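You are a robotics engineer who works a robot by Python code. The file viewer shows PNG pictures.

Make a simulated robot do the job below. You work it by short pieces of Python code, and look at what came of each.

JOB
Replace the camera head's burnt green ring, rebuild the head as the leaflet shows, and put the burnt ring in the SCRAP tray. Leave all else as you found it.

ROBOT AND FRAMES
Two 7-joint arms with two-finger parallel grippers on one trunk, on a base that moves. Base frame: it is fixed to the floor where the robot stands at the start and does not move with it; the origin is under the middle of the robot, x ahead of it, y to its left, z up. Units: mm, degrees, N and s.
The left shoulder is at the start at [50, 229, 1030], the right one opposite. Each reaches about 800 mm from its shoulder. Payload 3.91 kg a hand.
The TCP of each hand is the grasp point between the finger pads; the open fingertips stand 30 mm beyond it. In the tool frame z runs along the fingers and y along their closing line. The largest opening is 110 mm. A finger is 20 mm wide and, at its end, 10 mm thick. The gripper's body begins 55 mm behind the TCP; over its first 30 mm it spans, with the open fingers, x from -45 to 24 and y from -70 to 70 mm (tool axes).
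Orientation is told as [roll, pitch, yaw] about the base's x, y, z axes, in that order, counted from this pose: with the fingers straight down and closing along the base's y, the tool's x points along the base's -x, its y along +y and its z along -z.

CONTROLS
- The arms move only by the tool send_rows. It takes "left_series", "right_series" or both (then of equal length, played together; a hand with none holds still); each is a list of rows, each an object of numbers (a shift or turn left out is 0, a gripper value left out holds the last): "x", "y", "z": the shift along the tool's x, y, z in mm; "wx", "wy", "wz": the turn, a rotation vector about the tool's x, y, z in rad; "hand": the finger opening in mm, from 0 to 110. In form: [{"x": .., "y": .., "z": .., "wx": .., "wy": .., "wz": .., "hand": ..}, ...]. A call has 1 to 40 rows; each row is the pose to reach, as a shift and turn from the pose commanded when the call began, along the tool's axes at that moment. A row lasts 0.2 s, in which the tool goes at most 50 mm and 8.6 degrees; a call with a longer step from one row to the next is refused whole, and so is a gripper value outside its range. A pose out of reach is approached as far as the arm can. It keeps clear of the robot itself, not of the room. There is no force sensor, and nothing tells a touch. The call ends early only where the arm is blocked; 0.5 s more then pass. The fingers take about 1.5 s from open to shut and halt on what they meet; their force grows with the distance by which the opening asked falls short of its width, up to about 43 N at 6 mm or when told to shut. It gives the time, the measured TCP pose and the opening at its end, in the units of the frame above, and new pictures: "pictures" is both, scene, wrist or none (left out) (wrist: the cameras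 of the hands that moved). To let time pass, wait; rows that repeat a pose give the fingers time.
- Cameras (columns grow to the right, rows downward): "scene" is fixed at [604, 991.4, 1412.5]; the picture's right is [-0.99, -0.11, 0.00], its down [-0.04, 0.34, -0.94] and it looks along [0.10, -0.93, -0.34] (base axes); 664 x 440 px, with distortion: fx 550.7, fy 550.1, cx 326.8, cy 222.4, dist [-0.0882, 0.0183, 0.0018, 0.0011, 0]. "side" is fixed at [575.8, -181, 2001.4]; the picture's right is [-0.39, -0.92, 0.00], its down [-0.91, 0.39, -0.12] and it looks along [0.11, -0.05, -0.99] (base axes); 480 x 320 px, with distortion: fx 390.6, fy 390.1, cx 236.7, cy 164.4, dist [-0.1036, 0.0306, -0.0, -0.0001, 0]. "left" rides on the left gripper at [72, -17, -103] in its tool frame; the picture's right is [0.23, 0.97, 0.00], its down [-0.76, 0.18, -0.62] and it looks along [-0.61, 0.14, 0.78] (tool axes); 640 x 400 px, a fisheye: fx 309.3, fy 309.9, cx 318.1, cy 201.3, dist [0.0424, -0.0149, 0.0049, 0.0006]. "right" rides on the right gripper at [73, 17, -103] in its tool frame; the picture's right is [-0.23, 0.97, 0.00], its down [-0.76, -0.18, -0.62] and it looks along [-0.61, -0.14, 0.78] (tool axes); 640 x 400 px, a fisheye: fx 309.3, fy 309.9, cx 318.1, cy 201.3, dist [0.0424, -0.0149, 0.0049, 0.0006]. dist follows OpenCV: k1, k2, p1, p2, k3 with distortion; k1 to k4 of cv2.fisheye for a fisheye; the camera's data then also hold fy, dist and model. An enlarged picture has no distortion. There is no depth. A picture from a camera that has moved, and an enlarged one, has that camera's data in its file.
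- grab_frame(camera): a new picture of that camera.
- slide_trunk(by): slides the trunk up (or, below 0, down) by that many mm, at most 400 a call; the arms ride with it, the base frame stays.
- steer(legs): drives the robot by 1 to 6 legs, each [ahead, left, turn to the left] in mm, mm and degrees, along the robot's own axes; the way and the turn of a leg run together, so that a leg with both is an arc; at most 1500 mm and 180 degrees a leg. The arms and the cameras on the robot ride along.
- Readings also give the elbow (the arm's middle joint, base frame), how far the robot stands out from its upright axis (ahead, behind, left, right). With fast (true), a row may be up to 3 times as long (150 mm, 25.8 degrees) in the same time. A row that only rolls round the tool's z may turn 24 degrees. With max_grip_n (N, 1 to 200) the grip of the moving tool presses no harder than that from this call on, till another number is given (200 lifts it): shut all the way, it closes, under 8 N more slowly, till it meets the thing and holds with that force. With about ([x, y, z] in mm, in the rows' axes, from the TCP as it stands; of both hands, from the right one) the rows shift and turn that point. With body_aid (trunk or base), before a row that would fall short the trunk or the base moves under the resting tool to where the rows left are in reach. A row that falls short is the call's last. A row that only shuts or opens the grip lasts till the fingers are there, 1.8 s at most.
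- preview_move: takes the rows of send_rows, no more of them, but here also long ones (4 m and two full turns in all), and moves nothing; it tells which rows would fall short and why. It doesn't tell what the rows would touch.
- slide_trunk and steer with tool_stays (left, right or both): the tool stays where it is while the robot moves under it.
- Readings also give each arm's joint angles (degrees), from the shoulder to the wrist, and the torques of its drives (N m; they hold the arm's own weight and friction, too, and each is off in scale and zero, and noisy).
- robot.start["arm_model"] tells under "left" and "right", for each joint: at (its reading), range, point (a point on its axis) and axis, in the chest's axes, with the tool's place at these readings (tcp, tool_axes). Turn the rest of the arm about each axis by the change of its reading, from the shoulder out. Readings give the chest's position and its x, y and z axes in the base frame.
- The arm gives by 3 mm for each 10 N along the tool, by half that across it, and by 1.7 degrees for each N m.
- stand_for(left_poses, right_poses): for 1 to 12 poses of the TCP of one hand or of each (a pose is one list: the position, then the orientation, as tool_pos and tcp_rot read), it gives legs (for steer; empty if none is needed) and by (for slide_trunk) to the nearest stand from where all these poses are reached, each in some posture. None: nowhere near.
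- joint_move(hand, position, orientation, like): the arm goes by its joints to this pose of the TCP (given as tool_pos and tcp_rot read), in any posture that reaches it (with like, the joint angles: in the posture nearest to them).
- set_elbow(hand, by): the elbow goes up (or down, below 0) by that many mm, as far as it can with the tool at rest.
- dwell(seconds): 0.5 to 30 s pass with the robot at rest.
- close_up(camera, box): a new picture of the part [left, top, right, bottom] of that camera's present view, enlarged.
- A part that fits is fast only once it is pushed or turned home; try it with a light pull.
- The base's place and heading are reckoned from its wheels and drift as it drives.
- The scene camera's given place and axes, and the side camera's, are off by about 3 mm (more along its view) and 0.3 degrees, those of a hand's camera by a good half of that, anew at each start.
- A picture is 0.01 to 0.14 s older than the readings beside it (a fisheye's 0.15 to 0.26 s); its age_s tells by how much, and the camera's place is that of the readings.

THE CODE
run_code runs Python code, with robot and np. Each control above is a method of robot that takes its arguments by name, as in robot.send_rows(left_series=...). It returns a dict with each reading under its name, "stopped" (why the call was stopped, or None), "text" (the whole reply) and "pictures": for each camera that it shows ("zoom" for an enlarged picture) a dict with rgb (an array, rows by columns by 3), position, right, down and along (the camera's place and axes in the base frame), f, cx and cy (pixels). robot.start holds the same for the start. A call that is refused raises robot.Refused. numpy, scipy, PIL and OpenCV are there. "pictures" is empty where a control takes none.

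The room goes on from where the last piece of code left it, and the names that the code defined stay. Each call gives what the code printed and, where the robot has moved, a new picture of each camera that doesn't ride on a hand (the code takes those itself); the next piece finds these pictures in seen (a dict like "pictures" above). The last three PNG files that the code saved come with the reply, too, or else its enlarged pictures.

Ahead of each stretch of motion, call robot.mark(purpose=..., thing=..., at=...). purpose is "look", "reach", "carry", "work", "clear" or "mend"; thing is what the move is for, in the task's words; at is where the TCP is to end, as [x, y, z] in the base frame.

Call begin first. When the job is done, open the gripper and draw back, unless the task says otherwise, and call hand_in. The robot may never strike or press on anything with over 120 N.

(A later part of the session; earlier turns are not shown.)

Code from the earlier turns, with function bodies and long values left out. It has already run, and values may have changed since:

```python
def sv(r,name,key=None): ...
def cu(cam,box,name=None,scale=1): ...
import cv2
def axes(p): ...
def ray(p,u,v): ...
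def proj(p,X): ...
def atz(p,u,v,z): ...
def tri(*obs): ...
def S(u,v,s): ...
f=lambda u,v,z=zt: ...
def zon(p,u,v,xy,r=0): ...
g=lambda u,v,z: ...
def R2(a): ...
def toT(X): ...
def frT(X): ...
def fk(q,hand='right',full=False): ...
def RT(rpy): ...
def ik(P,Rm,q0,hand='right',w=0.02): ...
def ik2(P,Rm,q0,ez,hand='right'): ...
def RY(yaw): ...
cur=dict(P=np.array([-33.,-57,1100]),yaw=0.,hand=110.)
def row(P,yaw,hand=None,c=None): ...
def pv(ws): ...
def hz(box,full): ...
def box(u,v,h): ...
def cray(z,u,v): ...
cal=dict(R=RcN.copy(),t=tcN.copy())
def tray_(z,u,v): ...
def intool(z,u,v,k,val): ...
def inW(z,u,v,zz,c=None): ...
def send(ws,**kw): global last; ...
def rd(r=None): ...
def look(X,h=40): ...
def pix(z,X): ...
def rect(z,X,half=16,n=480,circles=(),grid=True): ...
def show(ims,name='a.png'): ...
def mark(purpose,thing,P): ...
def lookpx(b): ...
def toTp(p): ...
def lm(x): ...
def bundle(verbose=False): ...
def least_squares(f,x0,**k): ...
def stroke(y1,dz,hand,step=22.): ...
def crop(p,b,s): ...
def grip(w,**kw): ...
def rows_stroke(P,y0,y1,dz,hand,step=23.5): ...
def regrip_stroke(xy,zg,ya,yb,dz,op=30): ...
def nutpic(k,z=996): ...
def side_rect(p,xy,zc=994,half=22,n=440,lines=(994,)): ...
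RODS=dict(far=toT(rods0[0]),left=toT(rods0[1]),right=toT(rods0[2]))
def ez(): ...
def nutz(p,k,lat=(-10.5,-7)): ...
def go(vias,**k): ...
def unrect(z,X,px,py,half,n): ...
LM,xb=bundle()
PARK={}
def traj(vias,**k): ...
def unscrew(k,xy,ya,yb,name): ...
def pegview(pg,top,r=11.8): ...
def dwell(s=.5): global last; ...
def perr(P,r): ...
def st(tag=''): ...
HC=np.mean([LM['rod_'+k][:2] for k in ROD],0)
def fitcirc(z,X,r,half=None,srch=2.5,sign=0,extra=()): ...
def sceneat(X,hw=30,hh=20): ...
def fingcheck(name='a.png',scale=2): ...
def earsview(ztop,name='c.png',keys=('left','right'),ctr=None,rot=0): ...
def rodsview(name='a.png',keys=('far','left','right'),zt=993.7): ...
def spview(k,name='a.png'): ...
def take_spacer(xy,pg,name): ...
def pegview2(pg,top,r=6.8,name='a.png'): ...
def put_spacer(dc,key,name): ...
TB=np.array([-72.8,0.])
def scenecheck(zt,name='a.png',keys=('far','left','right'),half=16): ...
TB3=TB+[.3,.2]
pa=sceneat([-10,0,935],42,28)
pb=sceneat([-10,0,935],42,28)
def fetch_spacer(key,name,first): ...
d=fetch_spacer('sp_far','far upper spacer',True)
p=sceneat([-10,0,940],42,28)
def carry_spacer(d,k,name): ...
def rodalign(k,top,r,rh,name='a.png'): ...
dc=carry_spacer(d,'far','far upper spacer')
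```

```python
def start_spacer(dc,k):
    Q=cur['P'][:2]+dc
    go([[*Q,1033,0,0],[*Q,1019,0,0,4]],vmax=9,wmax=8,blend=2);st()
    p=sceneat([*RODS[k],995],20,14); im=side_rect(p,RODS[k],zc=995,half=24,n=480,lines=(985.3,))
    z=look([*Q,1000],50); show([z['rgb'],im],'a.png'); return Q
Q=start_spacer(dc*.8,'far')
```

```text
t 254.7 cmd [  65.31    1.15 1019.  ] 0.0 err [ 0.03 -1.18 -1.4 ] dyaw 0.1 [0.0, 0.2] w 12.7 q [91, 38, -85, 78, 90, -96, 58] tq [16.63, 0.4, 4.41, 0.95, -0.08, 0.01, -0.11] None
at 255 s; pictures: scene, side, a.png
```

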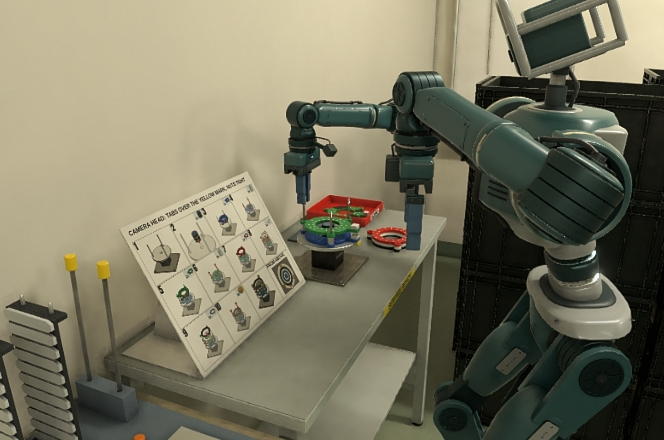

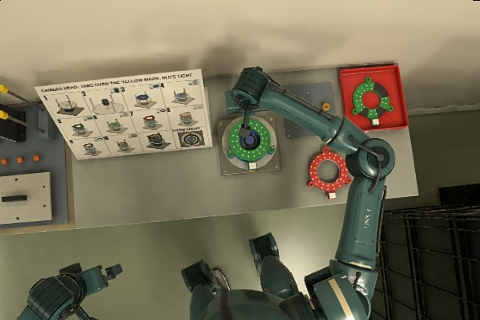

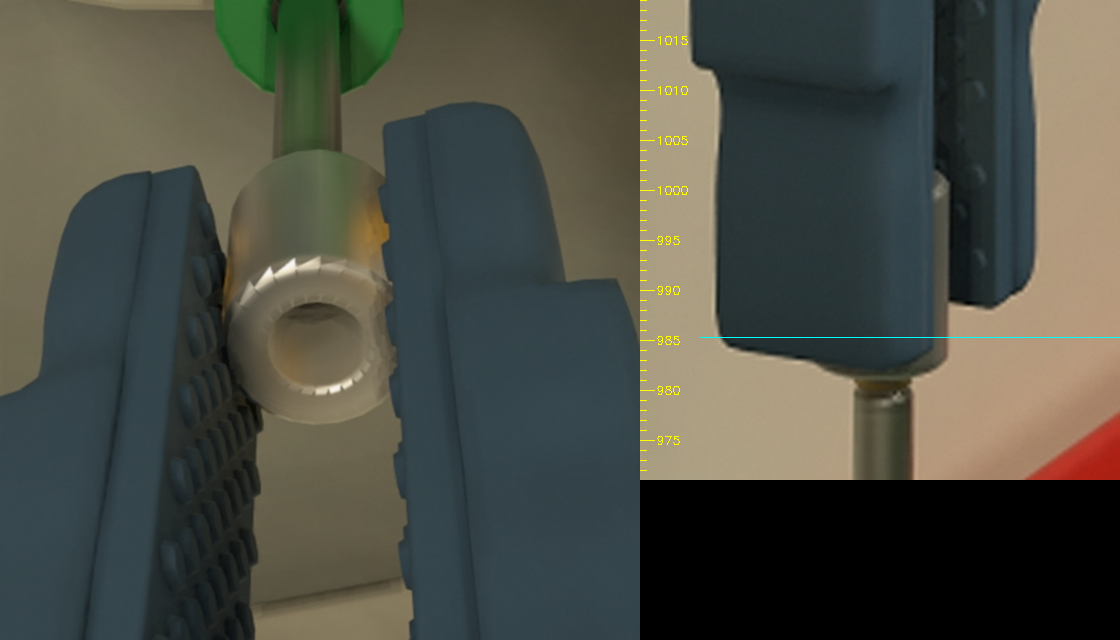

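```python
def seat_spacer(k,name):
    Q=cur['P'][:2].copy()
    go([[*Q,982,0,0],[*Q,972.6,0,0,6]],vmax=16,wmax=8);st()
    mark('clear',name,[*Q,1050]); grip(23)
seat_spacer('far','far upper spacer')
d=fetch_spacer('sp_left','left upper spacer',False)
scenecheck(948,'c.png')
```

```text
t 256.1 cmd [ 65.31   1.15 972.6 ] 0.0 err [ 0.08 -2.    0.1 ] dyaw 0.1 [0.0, 0.1] w 12.7 q [87, 38, -87, 79, 88, -91, 58] tq [14.77, -1.47, 4.4, 1.23, 0.39, 0.22, -0.17] None
 t 260.2 cmd [  45.43 -200.62  860.  ] 0.0 err [ 0.61 -0.05 -2.  ] dyaw 0.1 [0.0, 0.1] w 22.7 q [74, 65, -91, 86, 84, -74, 39] tq [11.68, 2.17, 4.55, 1.07, -0.02, 0.01, -0.2] None
spacer-tcp [-0.45  0.  ] 6.56736574436341
at 260 s; pictures: scene, side, a.png, c.png
```

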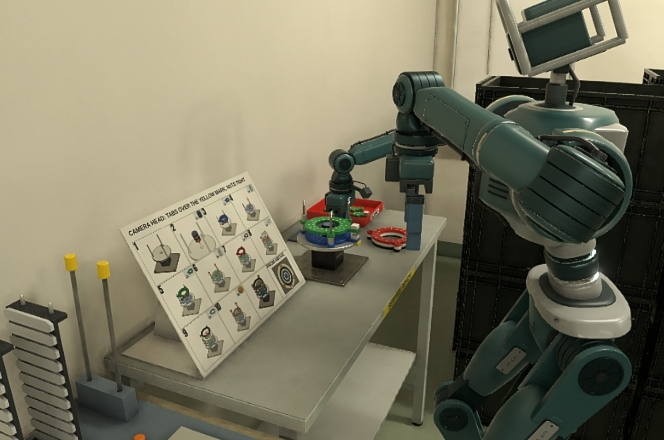

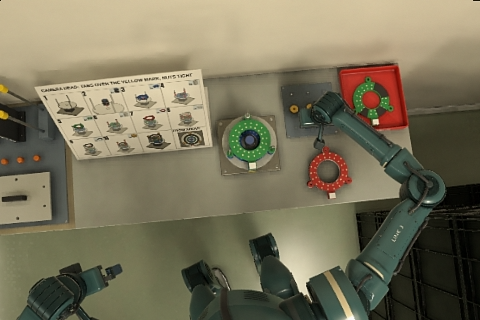

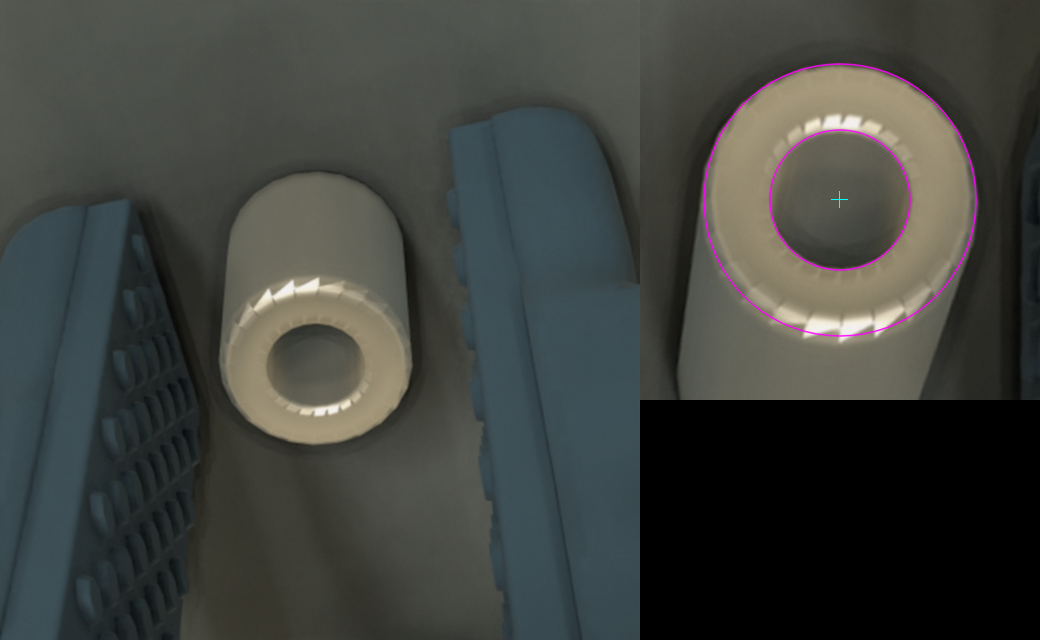

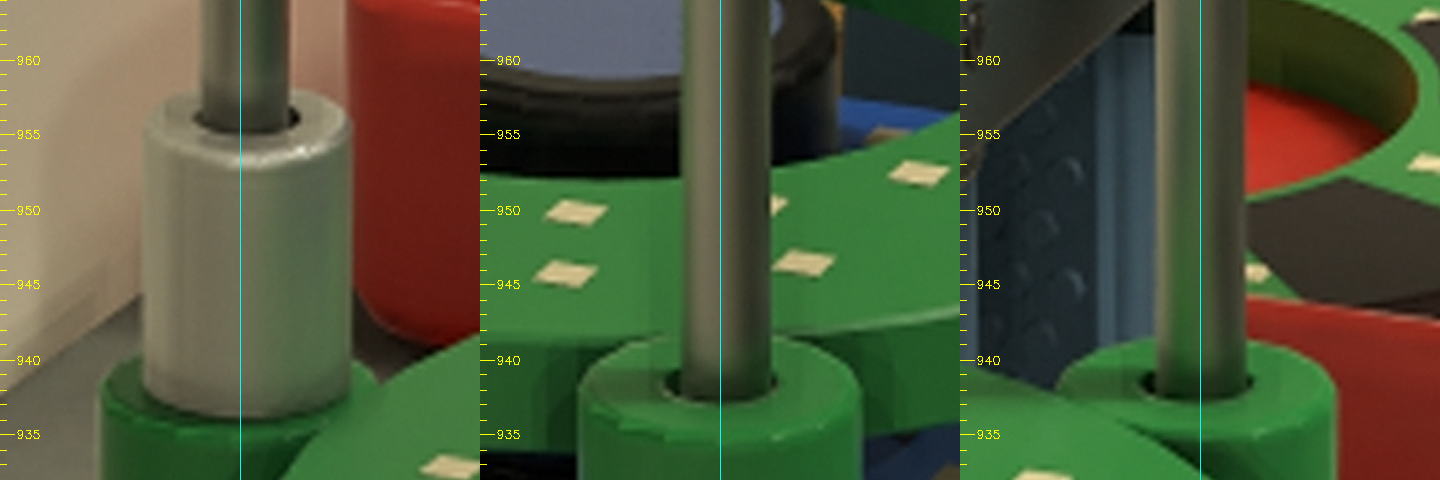

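```python
dc=carry_spacer(d,'left','left upper spacer')
```

```text
t 261.0 cmd [  45.12 -200.62  860.  ] 0.0 err [-0.2  -1.14 -1.4 ] dyaw 0.1 [0.0, 0.1] w 12.8 q [74, 65, -91, 86, 84, -74, 39] tq [12.01, 3.15, 4.48, 0.91, -0.06, -0.07, -0.19] None
 t 264.8 cmd [ -33.73   56.86 1047.  ] 0.0 err [ 0.8  -1.51 -0.1 ] dyaw 0.1 [-0.1, 0.1] w 12.8 q [93, 36, -82, 97, 94, -99, 79] tq [14.93, -0.51, 4.78, 0.77, -0.08, 0.0, -0.17] None
tip-tcp [-1.65  0.6 ] 2.34 part-tcp [0.65 0.1 ] 4.47 corr [-2.3  0.5]
at 265 s; pictures: scene, side, a.png
```

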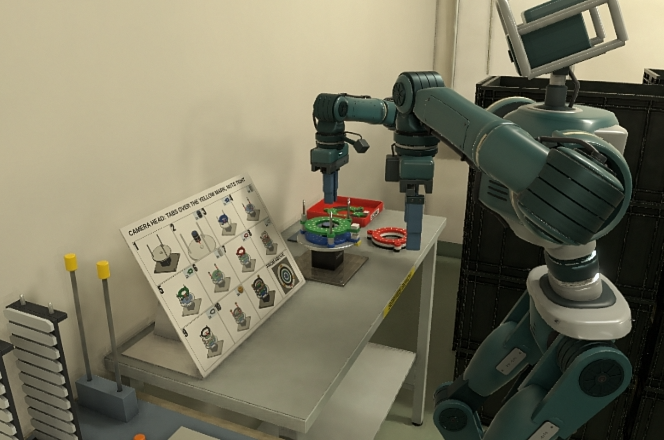

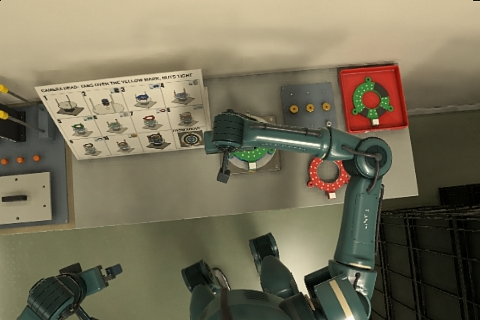

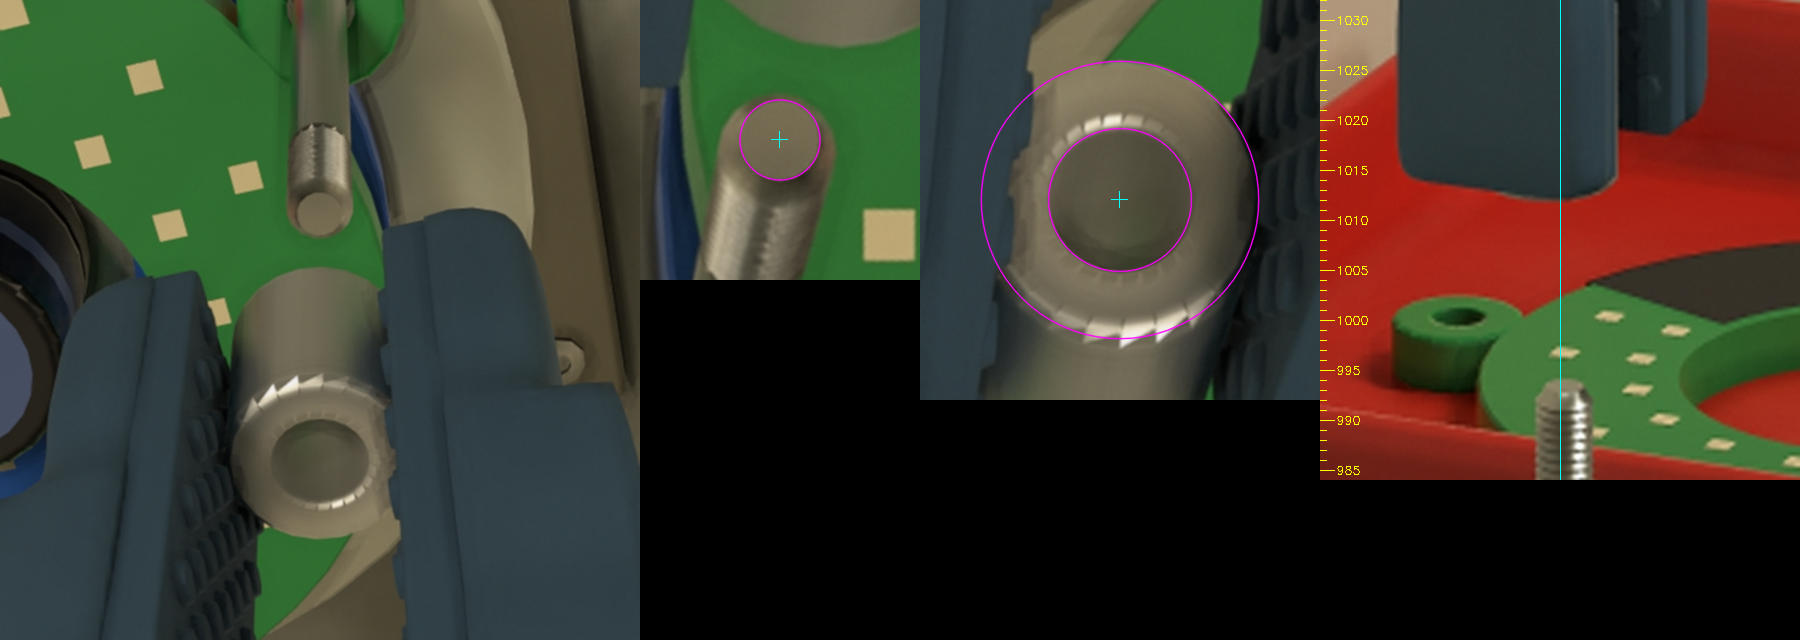

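```python
Q=start_spacer(np.array([-1.5,.5]),'left')
```

```text
t 266.6 cmd [ -35.23   57.36 1019.  ] 0.0 err [ 1.3  -0.87 -1.  ] dyaw 0.1 [-0.1, 0.1] w 12.8 q [91, 36, -85, 98, 92, -96, 80] tq [14.58, 0.32, 4.77, 0.77, -0.08, 0.02, -0.18] None
at 267 s; pictures: scene, side, a.png
```

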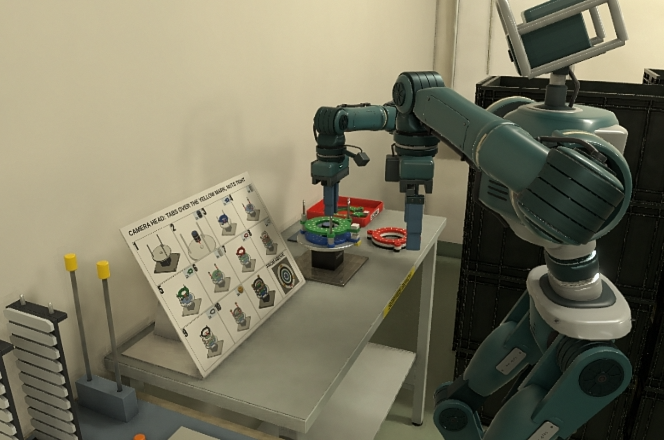

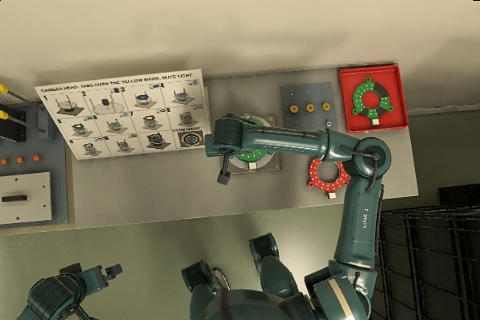

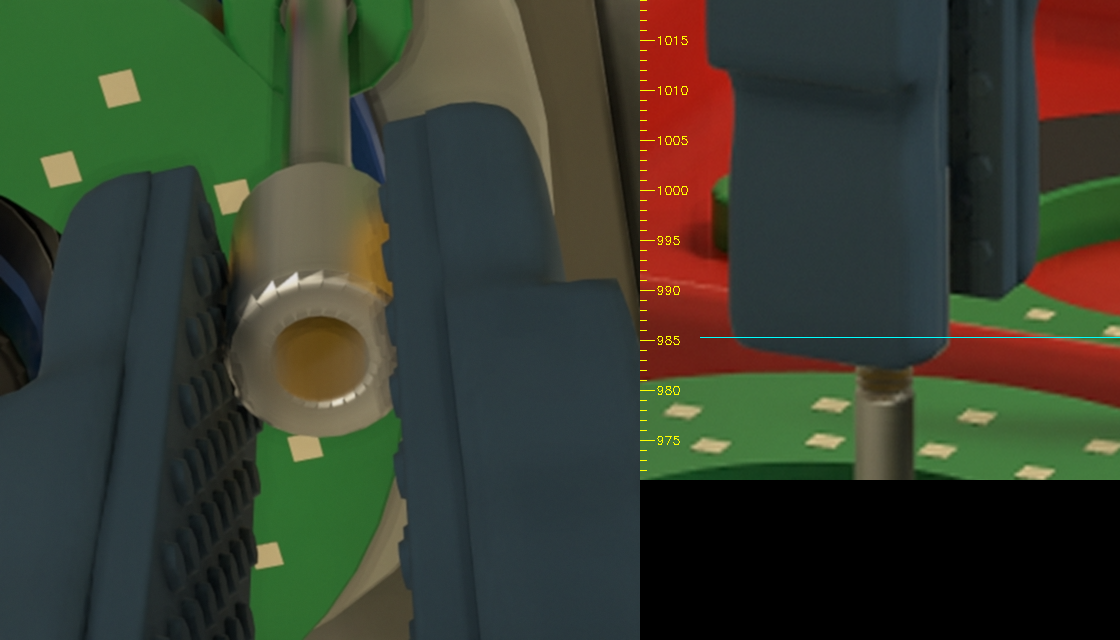

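```python
seat_spacer('left','left upper spacer')
d=fetch_spacer('sp_right','right upper spacer',False)
scenecheck(948,'c.png')
```

```text
t 268.1 cmd [-35.23  57.36 972.6 ] 0.0 err [-0.35  0.08  0.7 ] dyaw 0.1 [0.0, 0.1] w 12.8 q [86, 36, -87, 99, 87, -92, 80] tq [14.66, 0.0, 4.77, 0.7, -0.15, 0.01, -0.13] None
 t 272.7 cmd [  44.09 -250.19  860.  ] 0.0 err [-1.27 -0.56  0.4 ] dyaw 0.1 [-0.1, 0.1] w 22.6 q [71, 70, -88, 84, 85, -74, 32] tq [11.19, 3.08, 4.27, 0.91, -0.07, 0.07, -0.2] None
spacer-tcp [-1.55 -0.15] 5.640865404793041
at 273 s; pictures: scene, side, a.png, c.png
```

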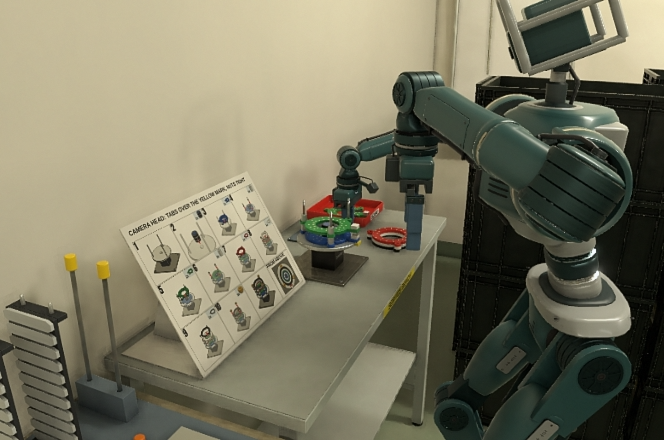

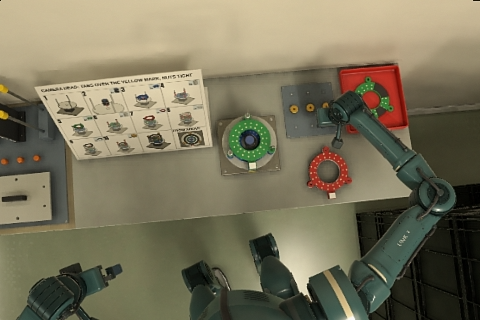

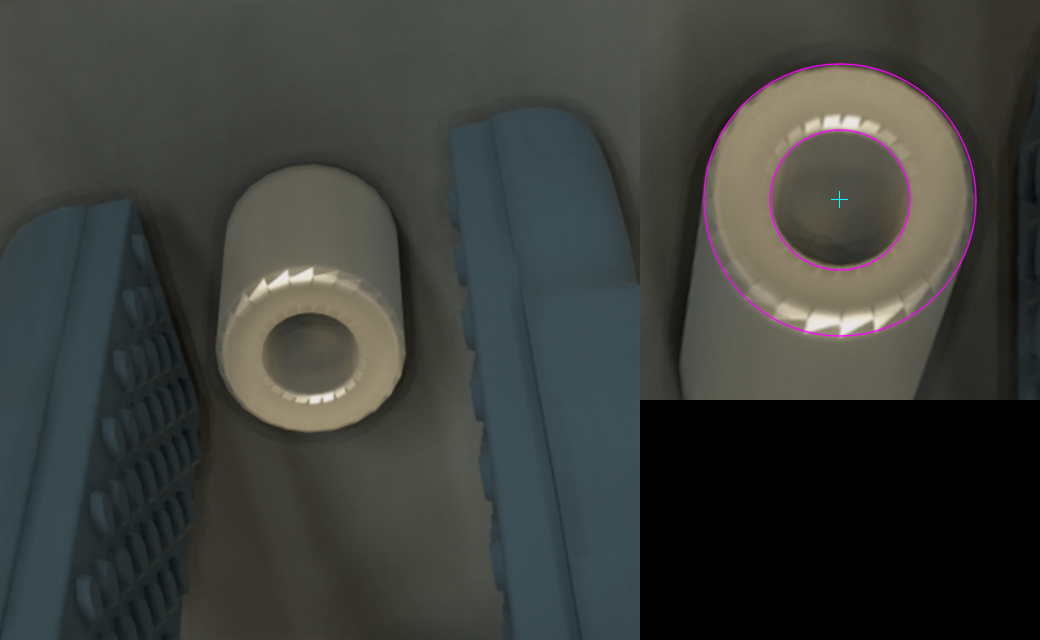

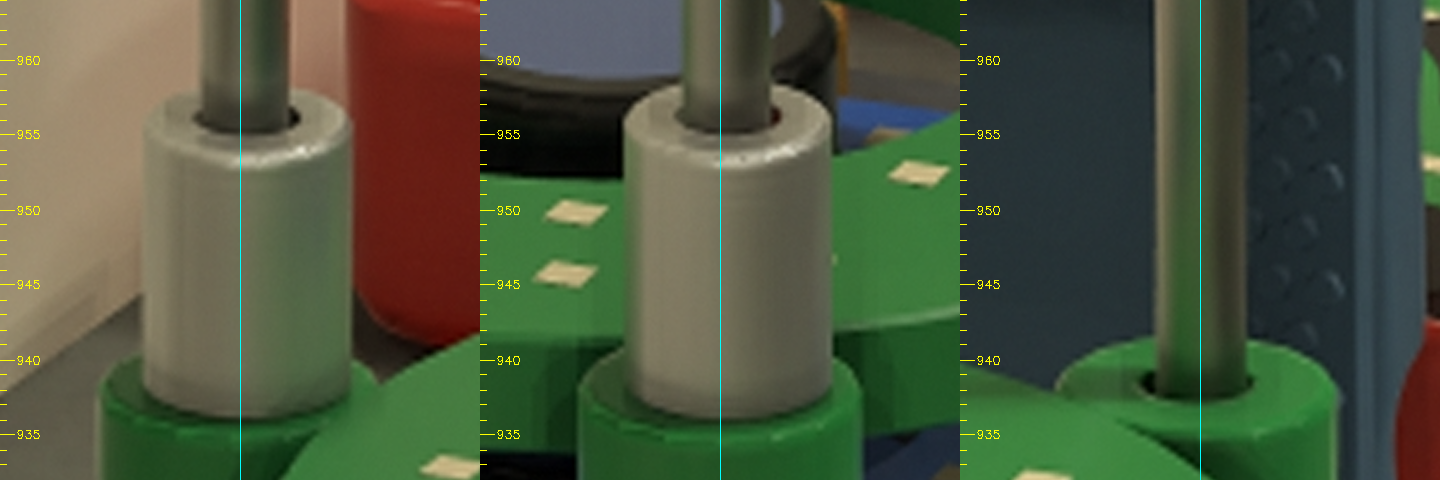

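```python
dc=carry_spacer(d*.5,'right','right upper spacer')
```

```text
t 273.5 cmd [  43.54 -250.24  860.  ] 0.0 err [-0.66 -0.39  0.4 ] dyaw 0.1 [0.0, 0.1] w 12.8 q [71, 70, -88, 84, 85, -74, 32] tq [10.13, 2.86, 3.93, 1.15, 0.08, -0.05, -0.14] None
 t 276.8 cmd [ -33.57  -57.46 1047.  ] 0.0 err [ 0.01 -2.2   0.9 ] dyaw 0.1 [0.0, 0.1] w 12.8 q [92, 56, -81, 108, 95, -100, 70] tq [12.14, 0.24, 4.23, 0.39, -0.07, 0.04, -0.18] None
tip-tcp [-0.6  -0.25] 2.47 part-tcp [0.5  0.15] 4.39 corr [-1.1 -0.4]
at 277 s; pictures: scene, side, a.png
```

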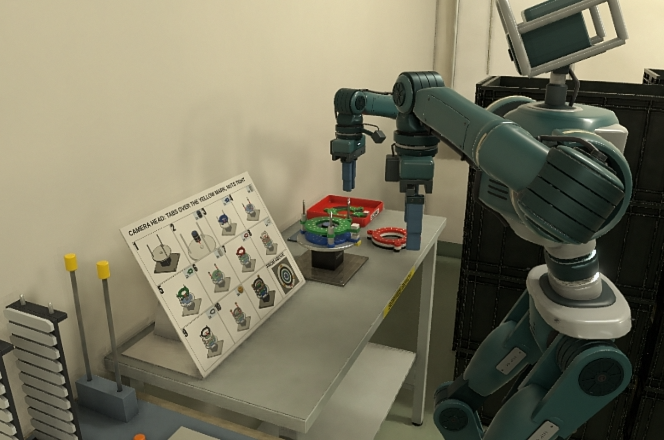

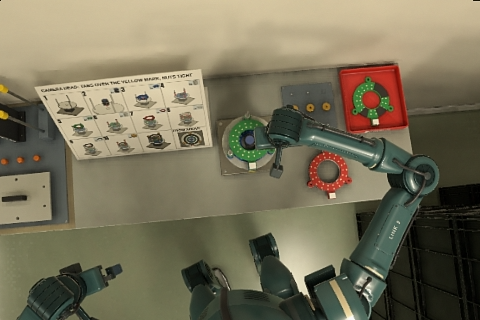

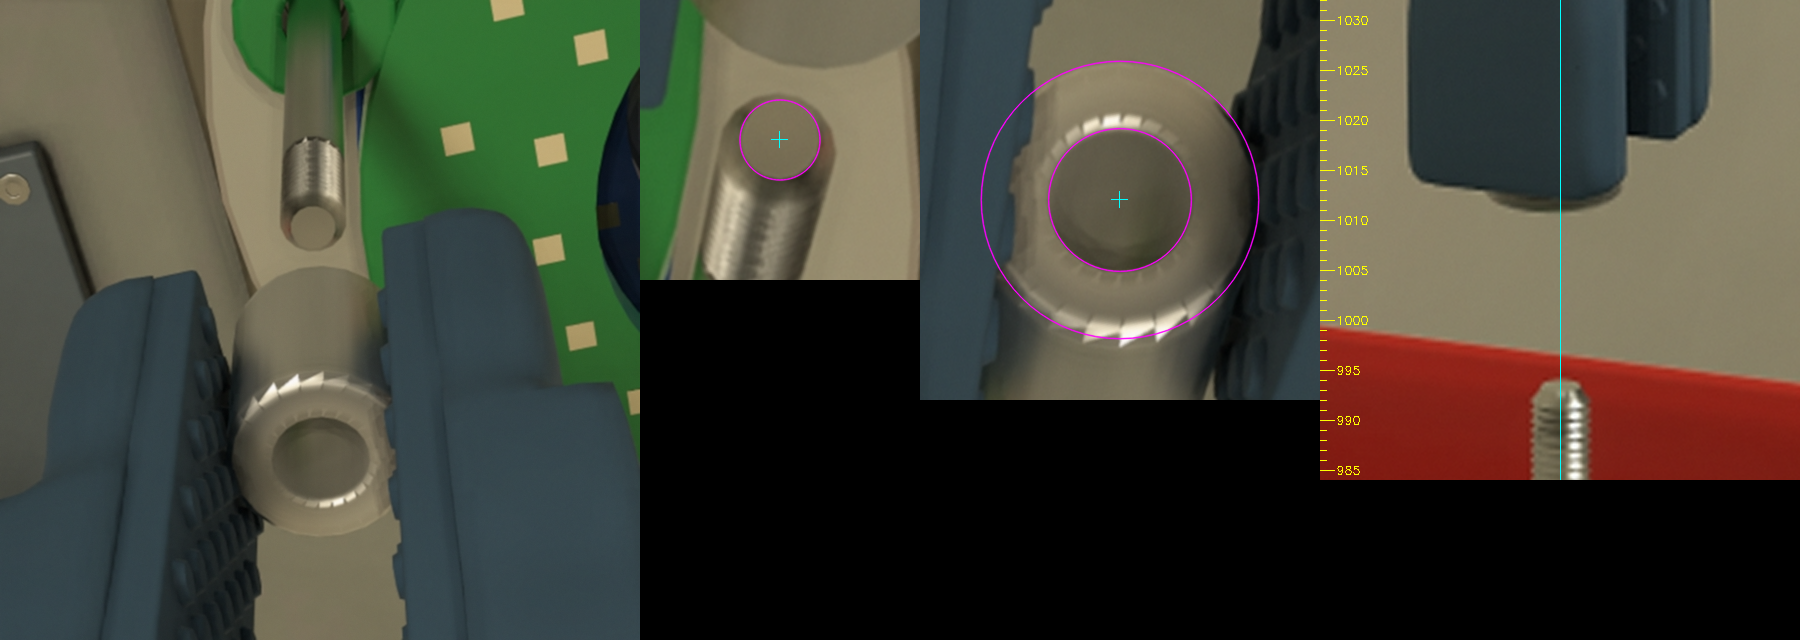

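```python
Q=start_spacer(np.array([-.7,-.3]),'right')
```

```text
t 278.3 cmd [ -34.27  -57.76 1019.  ] 0.0 err [-0.21 -0.62 -0.6 ] dyaw 0.1 [-0.1, 0.1] w 12.8 q [89, 56, -82, 109, 92, -97, 70] tq [12.29, 0.56, 4.53, 0.78, -0.05, -0.01, -0.18] None
at 278 s; pictures: scene, side, a.png
```

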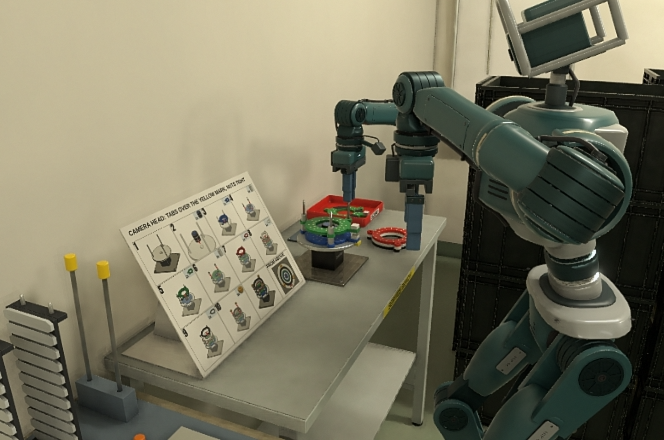

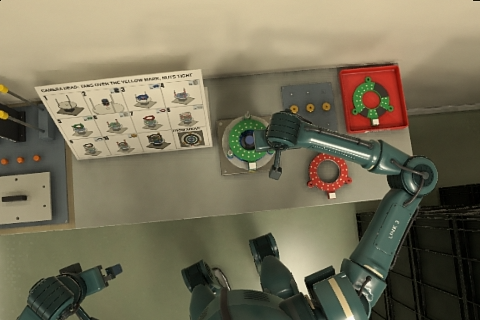

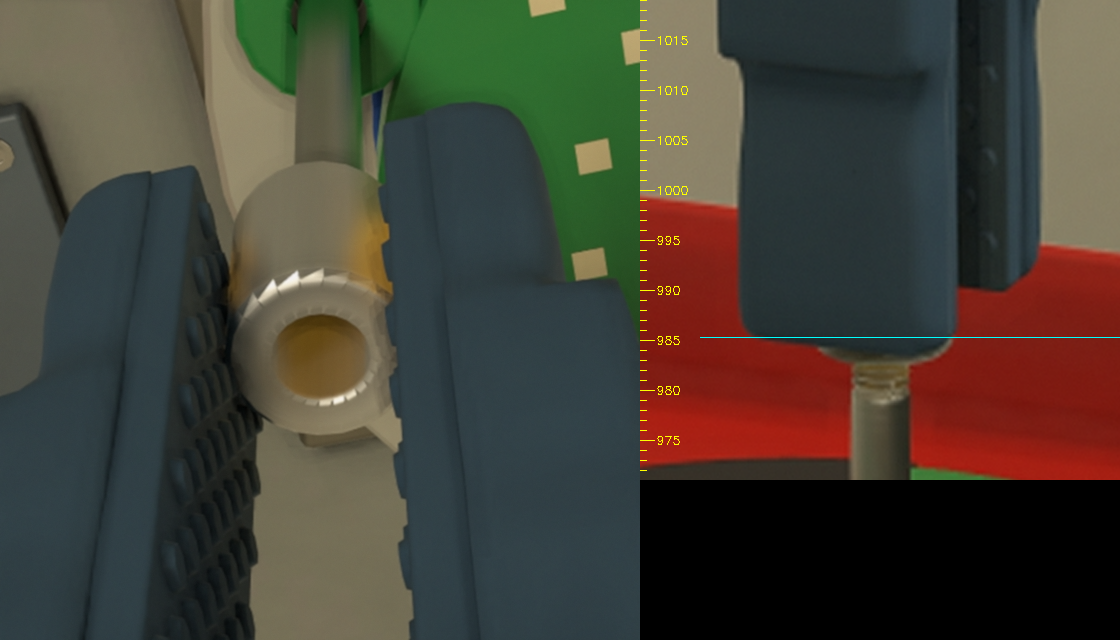

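```python
seat_spacer('right','right upper spacer')
def fetch_ring(key,name,zg,op,ztop,dv,Q=None):
    Q=PARK[key][0][:2] if Q is None else Q
    mark('reach',name,[*Q,zg])
    a=cur['P'][:2].copy(); m=Q+(a-Q)/np.linalg.norm(a-Q)*25
    go([[*a,1050,0,cur['hand'],30],[*m,1040,0,op],[*Q,960,0,op],[*Q,zg+16,0,op],[*Q,zg,0,op,10]],wmax=8,blend=20);st()
    fingcheck('a.png',1.5)
    return ringpose(ztop,dv,'b.png')
def ringpose(ztop,dv,name):
    ev=earsview(ztop,ctr=cur['P'][:2]-[0,dv],name=name); L,R=ev['left'][1],ev['right'][1]
    d=np.linalg.norm(L-R); cam=cur['P']+RY(cur['yaw'])@cal['t']; k=114.32/d
    L2,R2_=cam+(L-cam)*k,cam+(R-cam)*k; ang=np.degrees(np.arctan2(-(L2-R2_)[0],(L2-R2_)[1])); c=(L2+R2_)[:2]/2+R2(ang)@[33,0]
    print('span %.2f'%d,'top z by scale %.1f'%L2[2],'rot %.2f'%ang,'centre-tcp',c-cur['P'][:2],'(unscaled',(L+R)[:2]/2+R2(ang)@[33,0]-cur['P'][:2],')'); return c,ang,L2[2]
c,ang,zt=fetch_ring('red','red ring',868.0,32,843.5,46.5)
scenecheck(948,'c.png')
```

```text
t 279.7 cmd [-34.27 -57.76 972.6 ] 0.0 err [ 0.73 -0.95 -0.6 ] dyaw 0.1 [0.0, 0.1] w 12.8 q [85, 56, -86, 109, 88, -91, 70] tq [11.8, 0.94, 4.43, 0.9, -0.03, 0.04, -0.16] None
 t 283.3 cmd [-100.1 -185.6  868. ] 0.0 err [-0.59  0.26 -1.  ] dyaw 0.1 [0.0, 0.3] w 31.6 q [71, 81, -94, 122, 75, -73, 60] tq [7.2, 3.57, 4.39, 1.88, 0.07, -0.12, -0.19] None
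mm/px 0.124
left ear [-133.5  -174.84] off [-0.4  0.1] score 4.66
right ear [-134.05 -287.96] off [-0.95  1.3 ] score 3.24
span 113.12 top z by scale 842.2 rot -0.28 centre-tcp [ -0.29 -46.62] (unscaled [ -0.68 -45.96] )
at 283 s; pictures: scene, side, a.png, b.png, c.png
```

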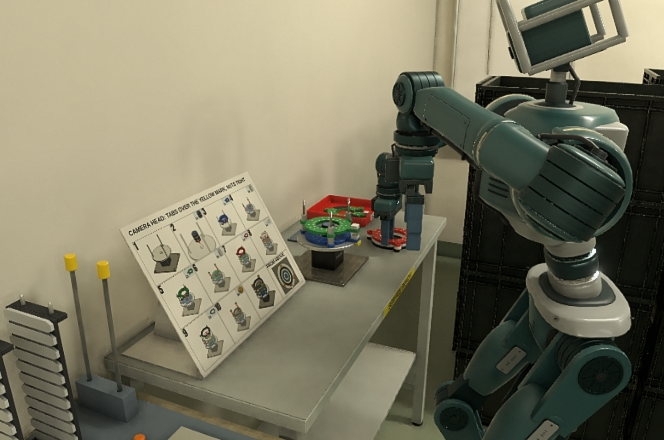

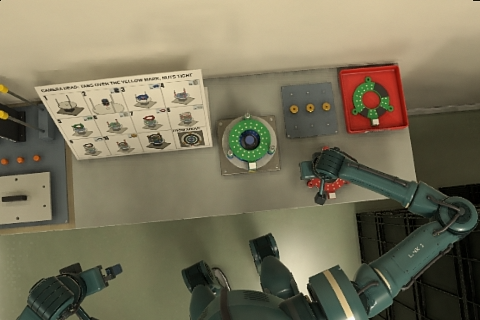

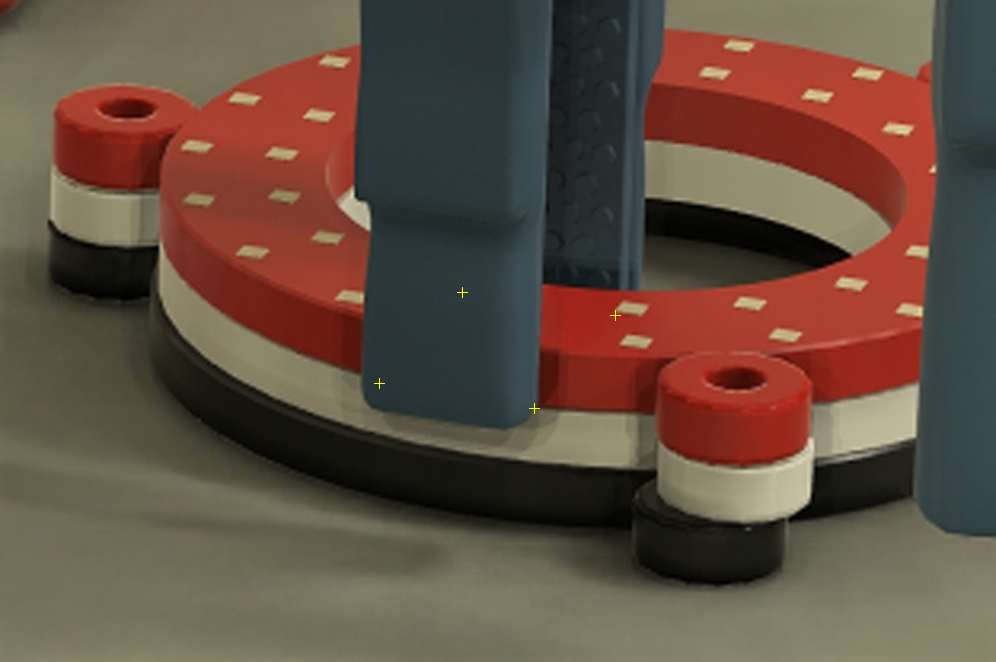

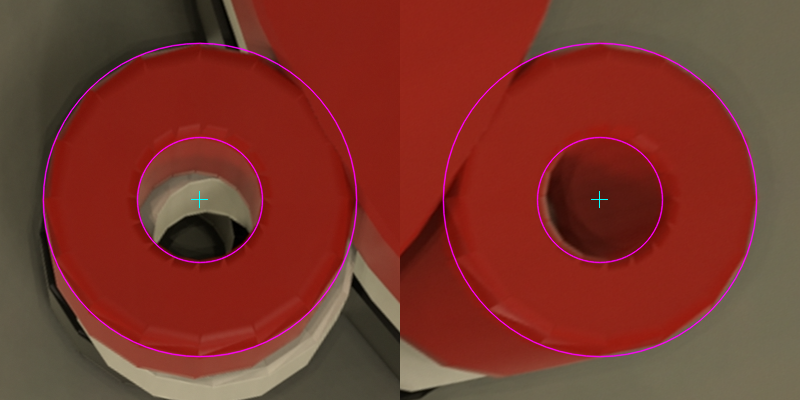

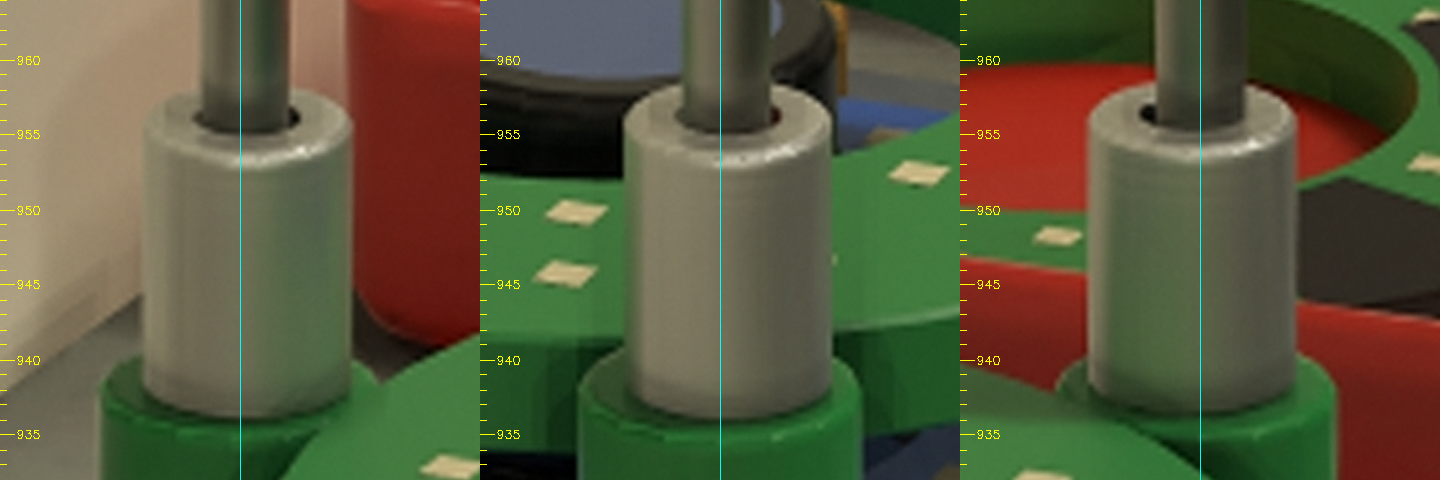

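```python
def carry_ring(name,zg,dv,dxy=(0,0),seat=988.8,hover=1031):
    Q=cur['P'][:2]+dxy
    send([[*Q,zg,0,cur['hand']-4],[*Q,zg,0,0]]);st()
    G=HC+[0,dv]
    mark('carry',name,[*G,seat])
    go([[*Q,zg+14,0,0,8],[*Q,1000,0,0],[-92,-165,1052,0,0],[*G,1054,0,0],[*G,hover,0,0,10]],vmax=34,wmax=8,blend=18);st()
    return G
def headpose(zs,r,name='c.png',rh=None):
    """where the rods are, from the tops of the parts that sit on them"""
    ims=[];o={}
    for k in ('left','right'):
        X=np.r_[LM['rod_'+k][:2],zs]; z=look(X,30); c,s=fitcirc(z,X,r,srch=3.5); o[k]=c; print(k,'rod off',(c-X)[:2],round(s,2)); ims.append(rect(z,c,half=12,n=400,circles=(r,)))
    X=np.r_[LM['rod_right'][:2],993.5]; z=look(X,26); c,s=max((fitcirc(z,X,1.95,sign=sg,srch=3) for sg in (1,-1)),key=lambda t:t[1]); print('right tip off',(c-X)[:2],round(s,2)); ims.append(rect(z,c,half=12,n=400,circles=(2,)))
    show(ims,name)
    L,R=o['left'],o['right']; d=np.linalg.norm(L-R); cam=cur['P']+RY(cur['yaw'])@cal['t']; k=114.32/d
    L2,R2_=cam+(L-cam)*k,cam+(R-cam)*k; ang=np.degrees(np.arctan2(-(L2-R2_)[0],(L2-R2_)[1])); c=(L2+R2_)[:2]/2+R2(ang)@[33,0]
    print('head: span %.2f'%d,'z by scale %.1f'%L2[2],'rot %.2f'%ang,'centre-tcp',c-cur['P'][:2],'(unscaled',(L+R)[:2]/2+R2(ang)@[33,0]-cur['P'][:2],')'); return c,ang
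G=carry_ring('red ring',866.8,46.6)
c,ang,zt=ringpose(1031-24.5,46.6,'b.png')
hc,hang=headpose(956.4,6.8)
scenecheck(1000)
```

```text
t 284.0 cmd [-100.1 -185.6  866.8] 0.0 err [-0.75  0.1   0.4 ] dyaw 0.1 [0.0, 0.2] w 21.6 q [71, 81, -93, 122, 75, -73, 60] tq [6.23, 3.09, 3.44, 1.67, 0.06, 0.03, -0.17] None
 t 288.1 cmd [  -0.65   46.34 1031.  ] 0.0 err [-0.    0.48  0.3 ] dyaw 0.1 [0.1, 0.3] w 21.4 q [92, 36, -84, 91, 92, -97, 73] tq [16.02, -0.54, 4.86, 0.36, -0.11, -0.01, -0.13] None
left ear [-33.65  56.95] off [0.   0.05] score 4.93
right ear [-34.35 -57.42] off [-0.7  0. ] score 4.11
span 114.37 top z by scale 1006.6 rot -0.35 centre-tcp [ -0.37 -46.75] (unscaled [ -0.35 -46.78] )
left rod off [-0.45  0.3 ] 1.89
right rod off [-1.05  2.55] 0.61
right tip off [1.5 0.9] 1.01
head: span 112.07 z by scale 952.8 rot -0.23 centre-tcp [ -0.03 -46.59] (unscaled [ -0.75 -45.35] )
at 288 s; pictures: scene, side, b.png, c.png, a.png
```

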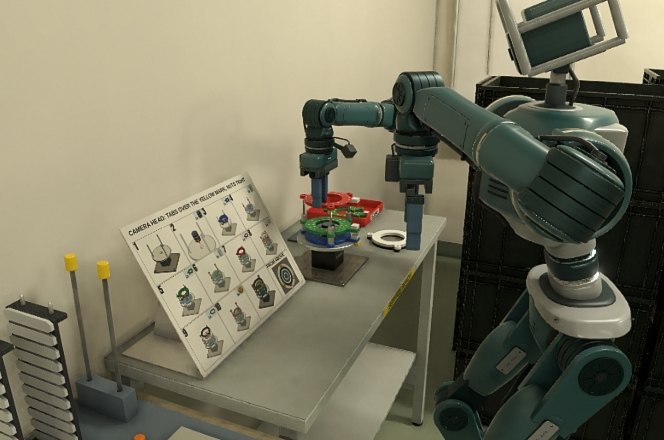

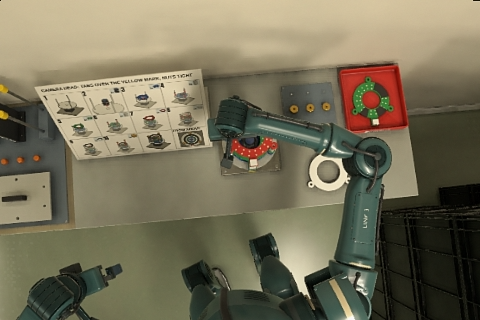

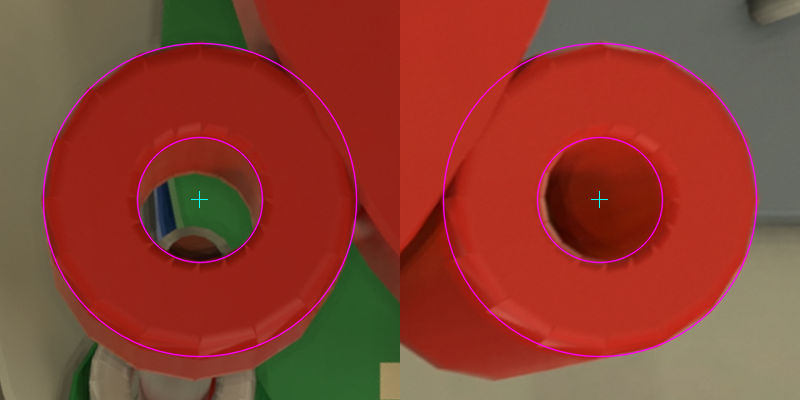

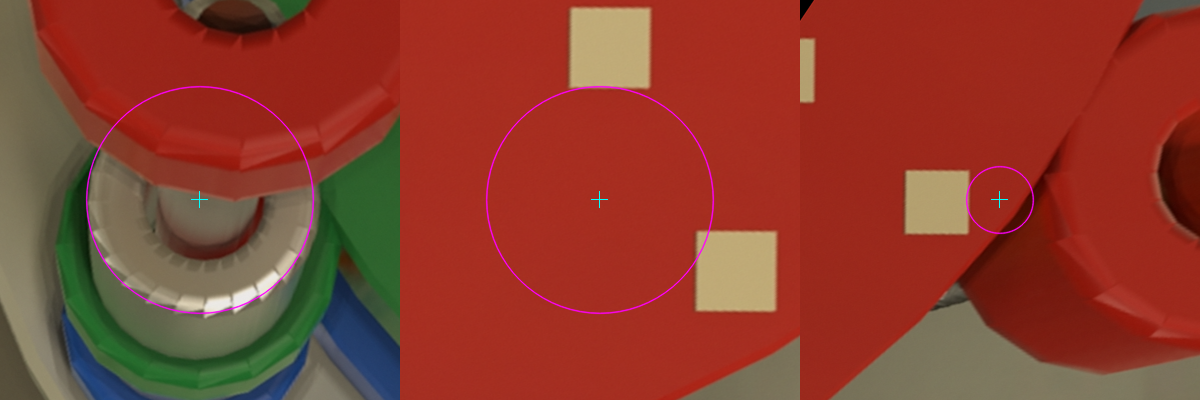

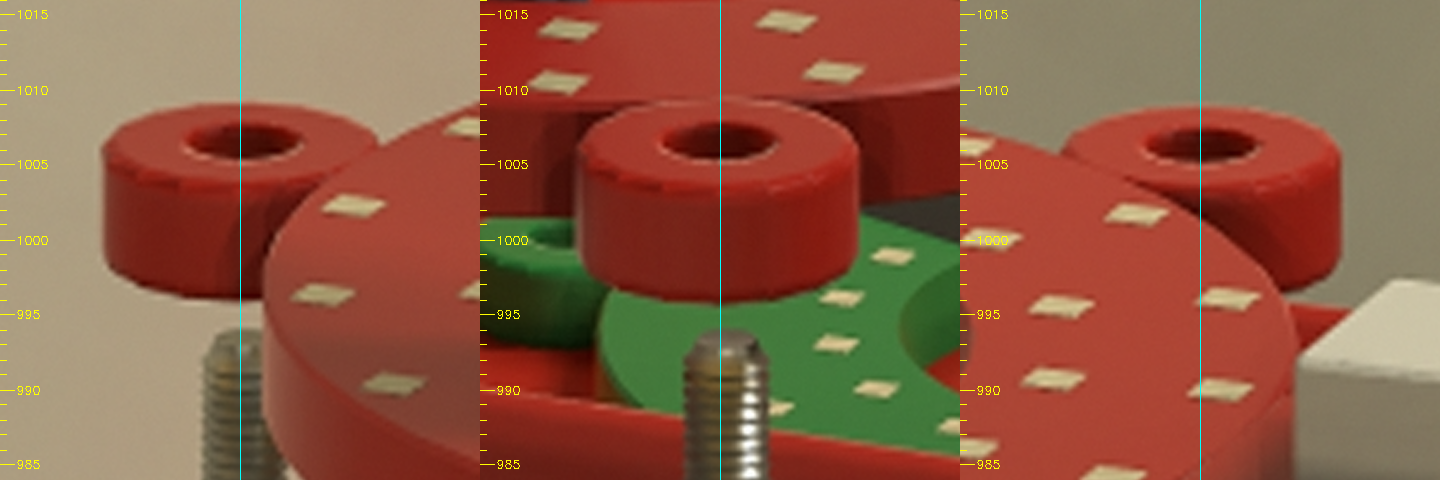

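```python
G2=G+[-.3,.2]
go([[*G2,1028,.2,0],[*G2,1015,.2,0]],vmax=4.5,wmax=8,blend=1);st()
scenecheck(990)
```

```text
t 289.3 cmd [  -0.95   46.54 1015.  ] 0.2 err [ 0.47 -0.61  0.1 ] dyaw -0.1 [0.1, 0.3] w 21.4 q [90, 36, -84, 92, 90, -96, 73] tq [16.33, 0.61, 4.84, 0.64, -0.1, -0.09, -0.15] None
at 289 s; pictures: scene, side, a.png
```

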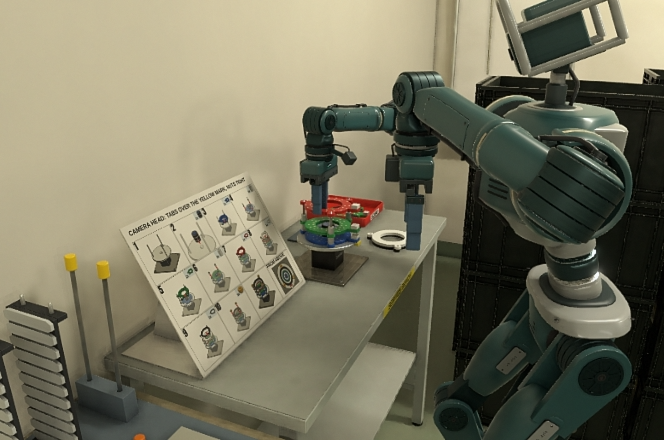

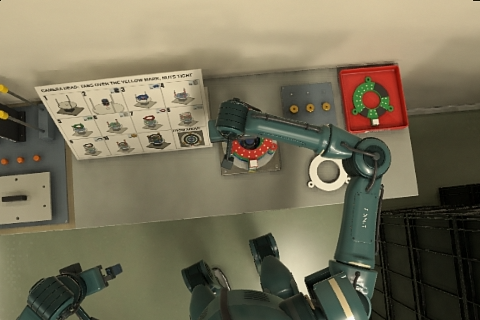

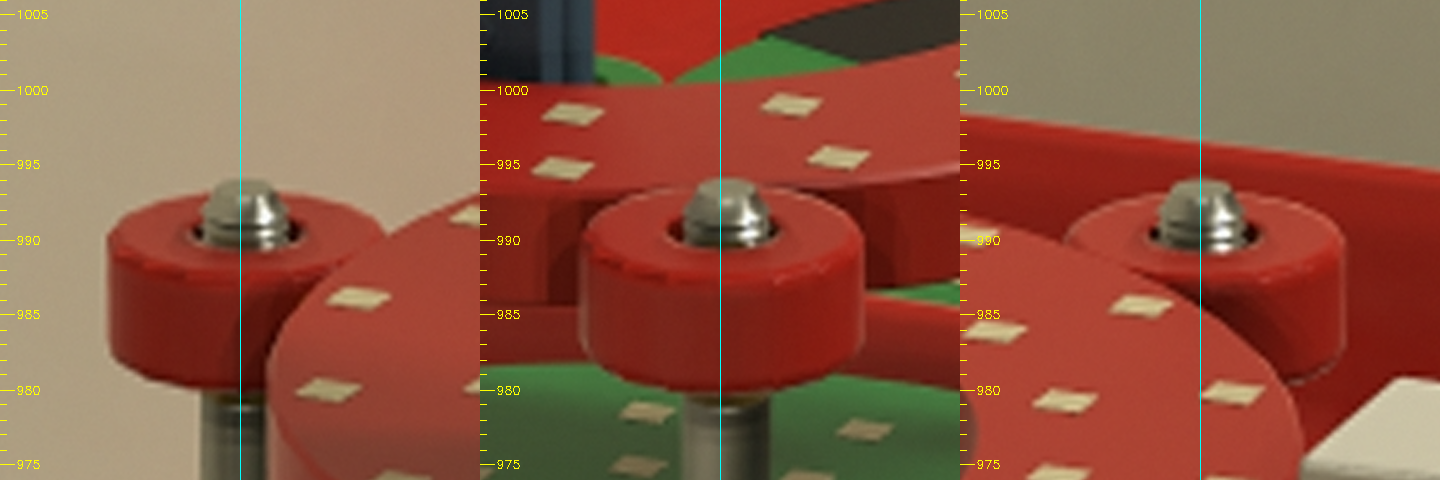

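```python
def seat_ring(name,zs,op):
    Q=cur['P'][:2].copy(); y=cur['yaw']
    go([[*Q,zs+7,y,0],[*Q,zs,y,0,5]],vmax=10,wmax=8,blend=2);st()
    pa=sceneat([-10,0,zs-30],42,28)
    mark('clear',name,[*Q,1050]); grip(op)
    pb=sceneat([-10,0,zs-30],42,28); return pa,pb
pa,pb=seat_ring('red ring',988.7,32)
c,ang,zt=fetch_ring('white','white ring',859.6,33,835.2,46.2)
pc=sceneat([-10,0,958.7],42,28)
show([pa['rgb'],pc['rgb']],'c.png')
```

```text
t 290.5 cmd [ -0.95  46.54 988.7 ] 0.2 err [-0.19 -0.51  1.4 ] dyaw -0.1 [0.4, 0.3] w 21.7 q [87, 36, -85, 92, 88, -93, 72] tq [13.96, -0.14, 3.48, 0.39, -0.42, -0.01, -0.09] None
 t 294.8 cmd [ -99.8 -185.7  859.6] 0.0 err [-0.53 -0.79 -0.5 ] dyaw 0.1 [-0.2, 0.0] w 32.7 q [70, 81, -94, 121, 74, -72, 60] tq [7.26, 3.08, 3.82, 1.81, -0.03, -0.03, -0.19] None
mm/px 0.125
left ear [-134.35 -175.04] off [-1.55 -0.3 ] score 5.43
right ear [-134.1  -289.66] off [-1.3 -0.6] score 4.11
span 114.62 top z by scale 835.5 rot 0.12 centre-tcp [ -1.52 -46.41] (unscaled [ -1.43 -46.58] )
at 295 s; pictures: scene, side, a.png, b.png, c.png
```

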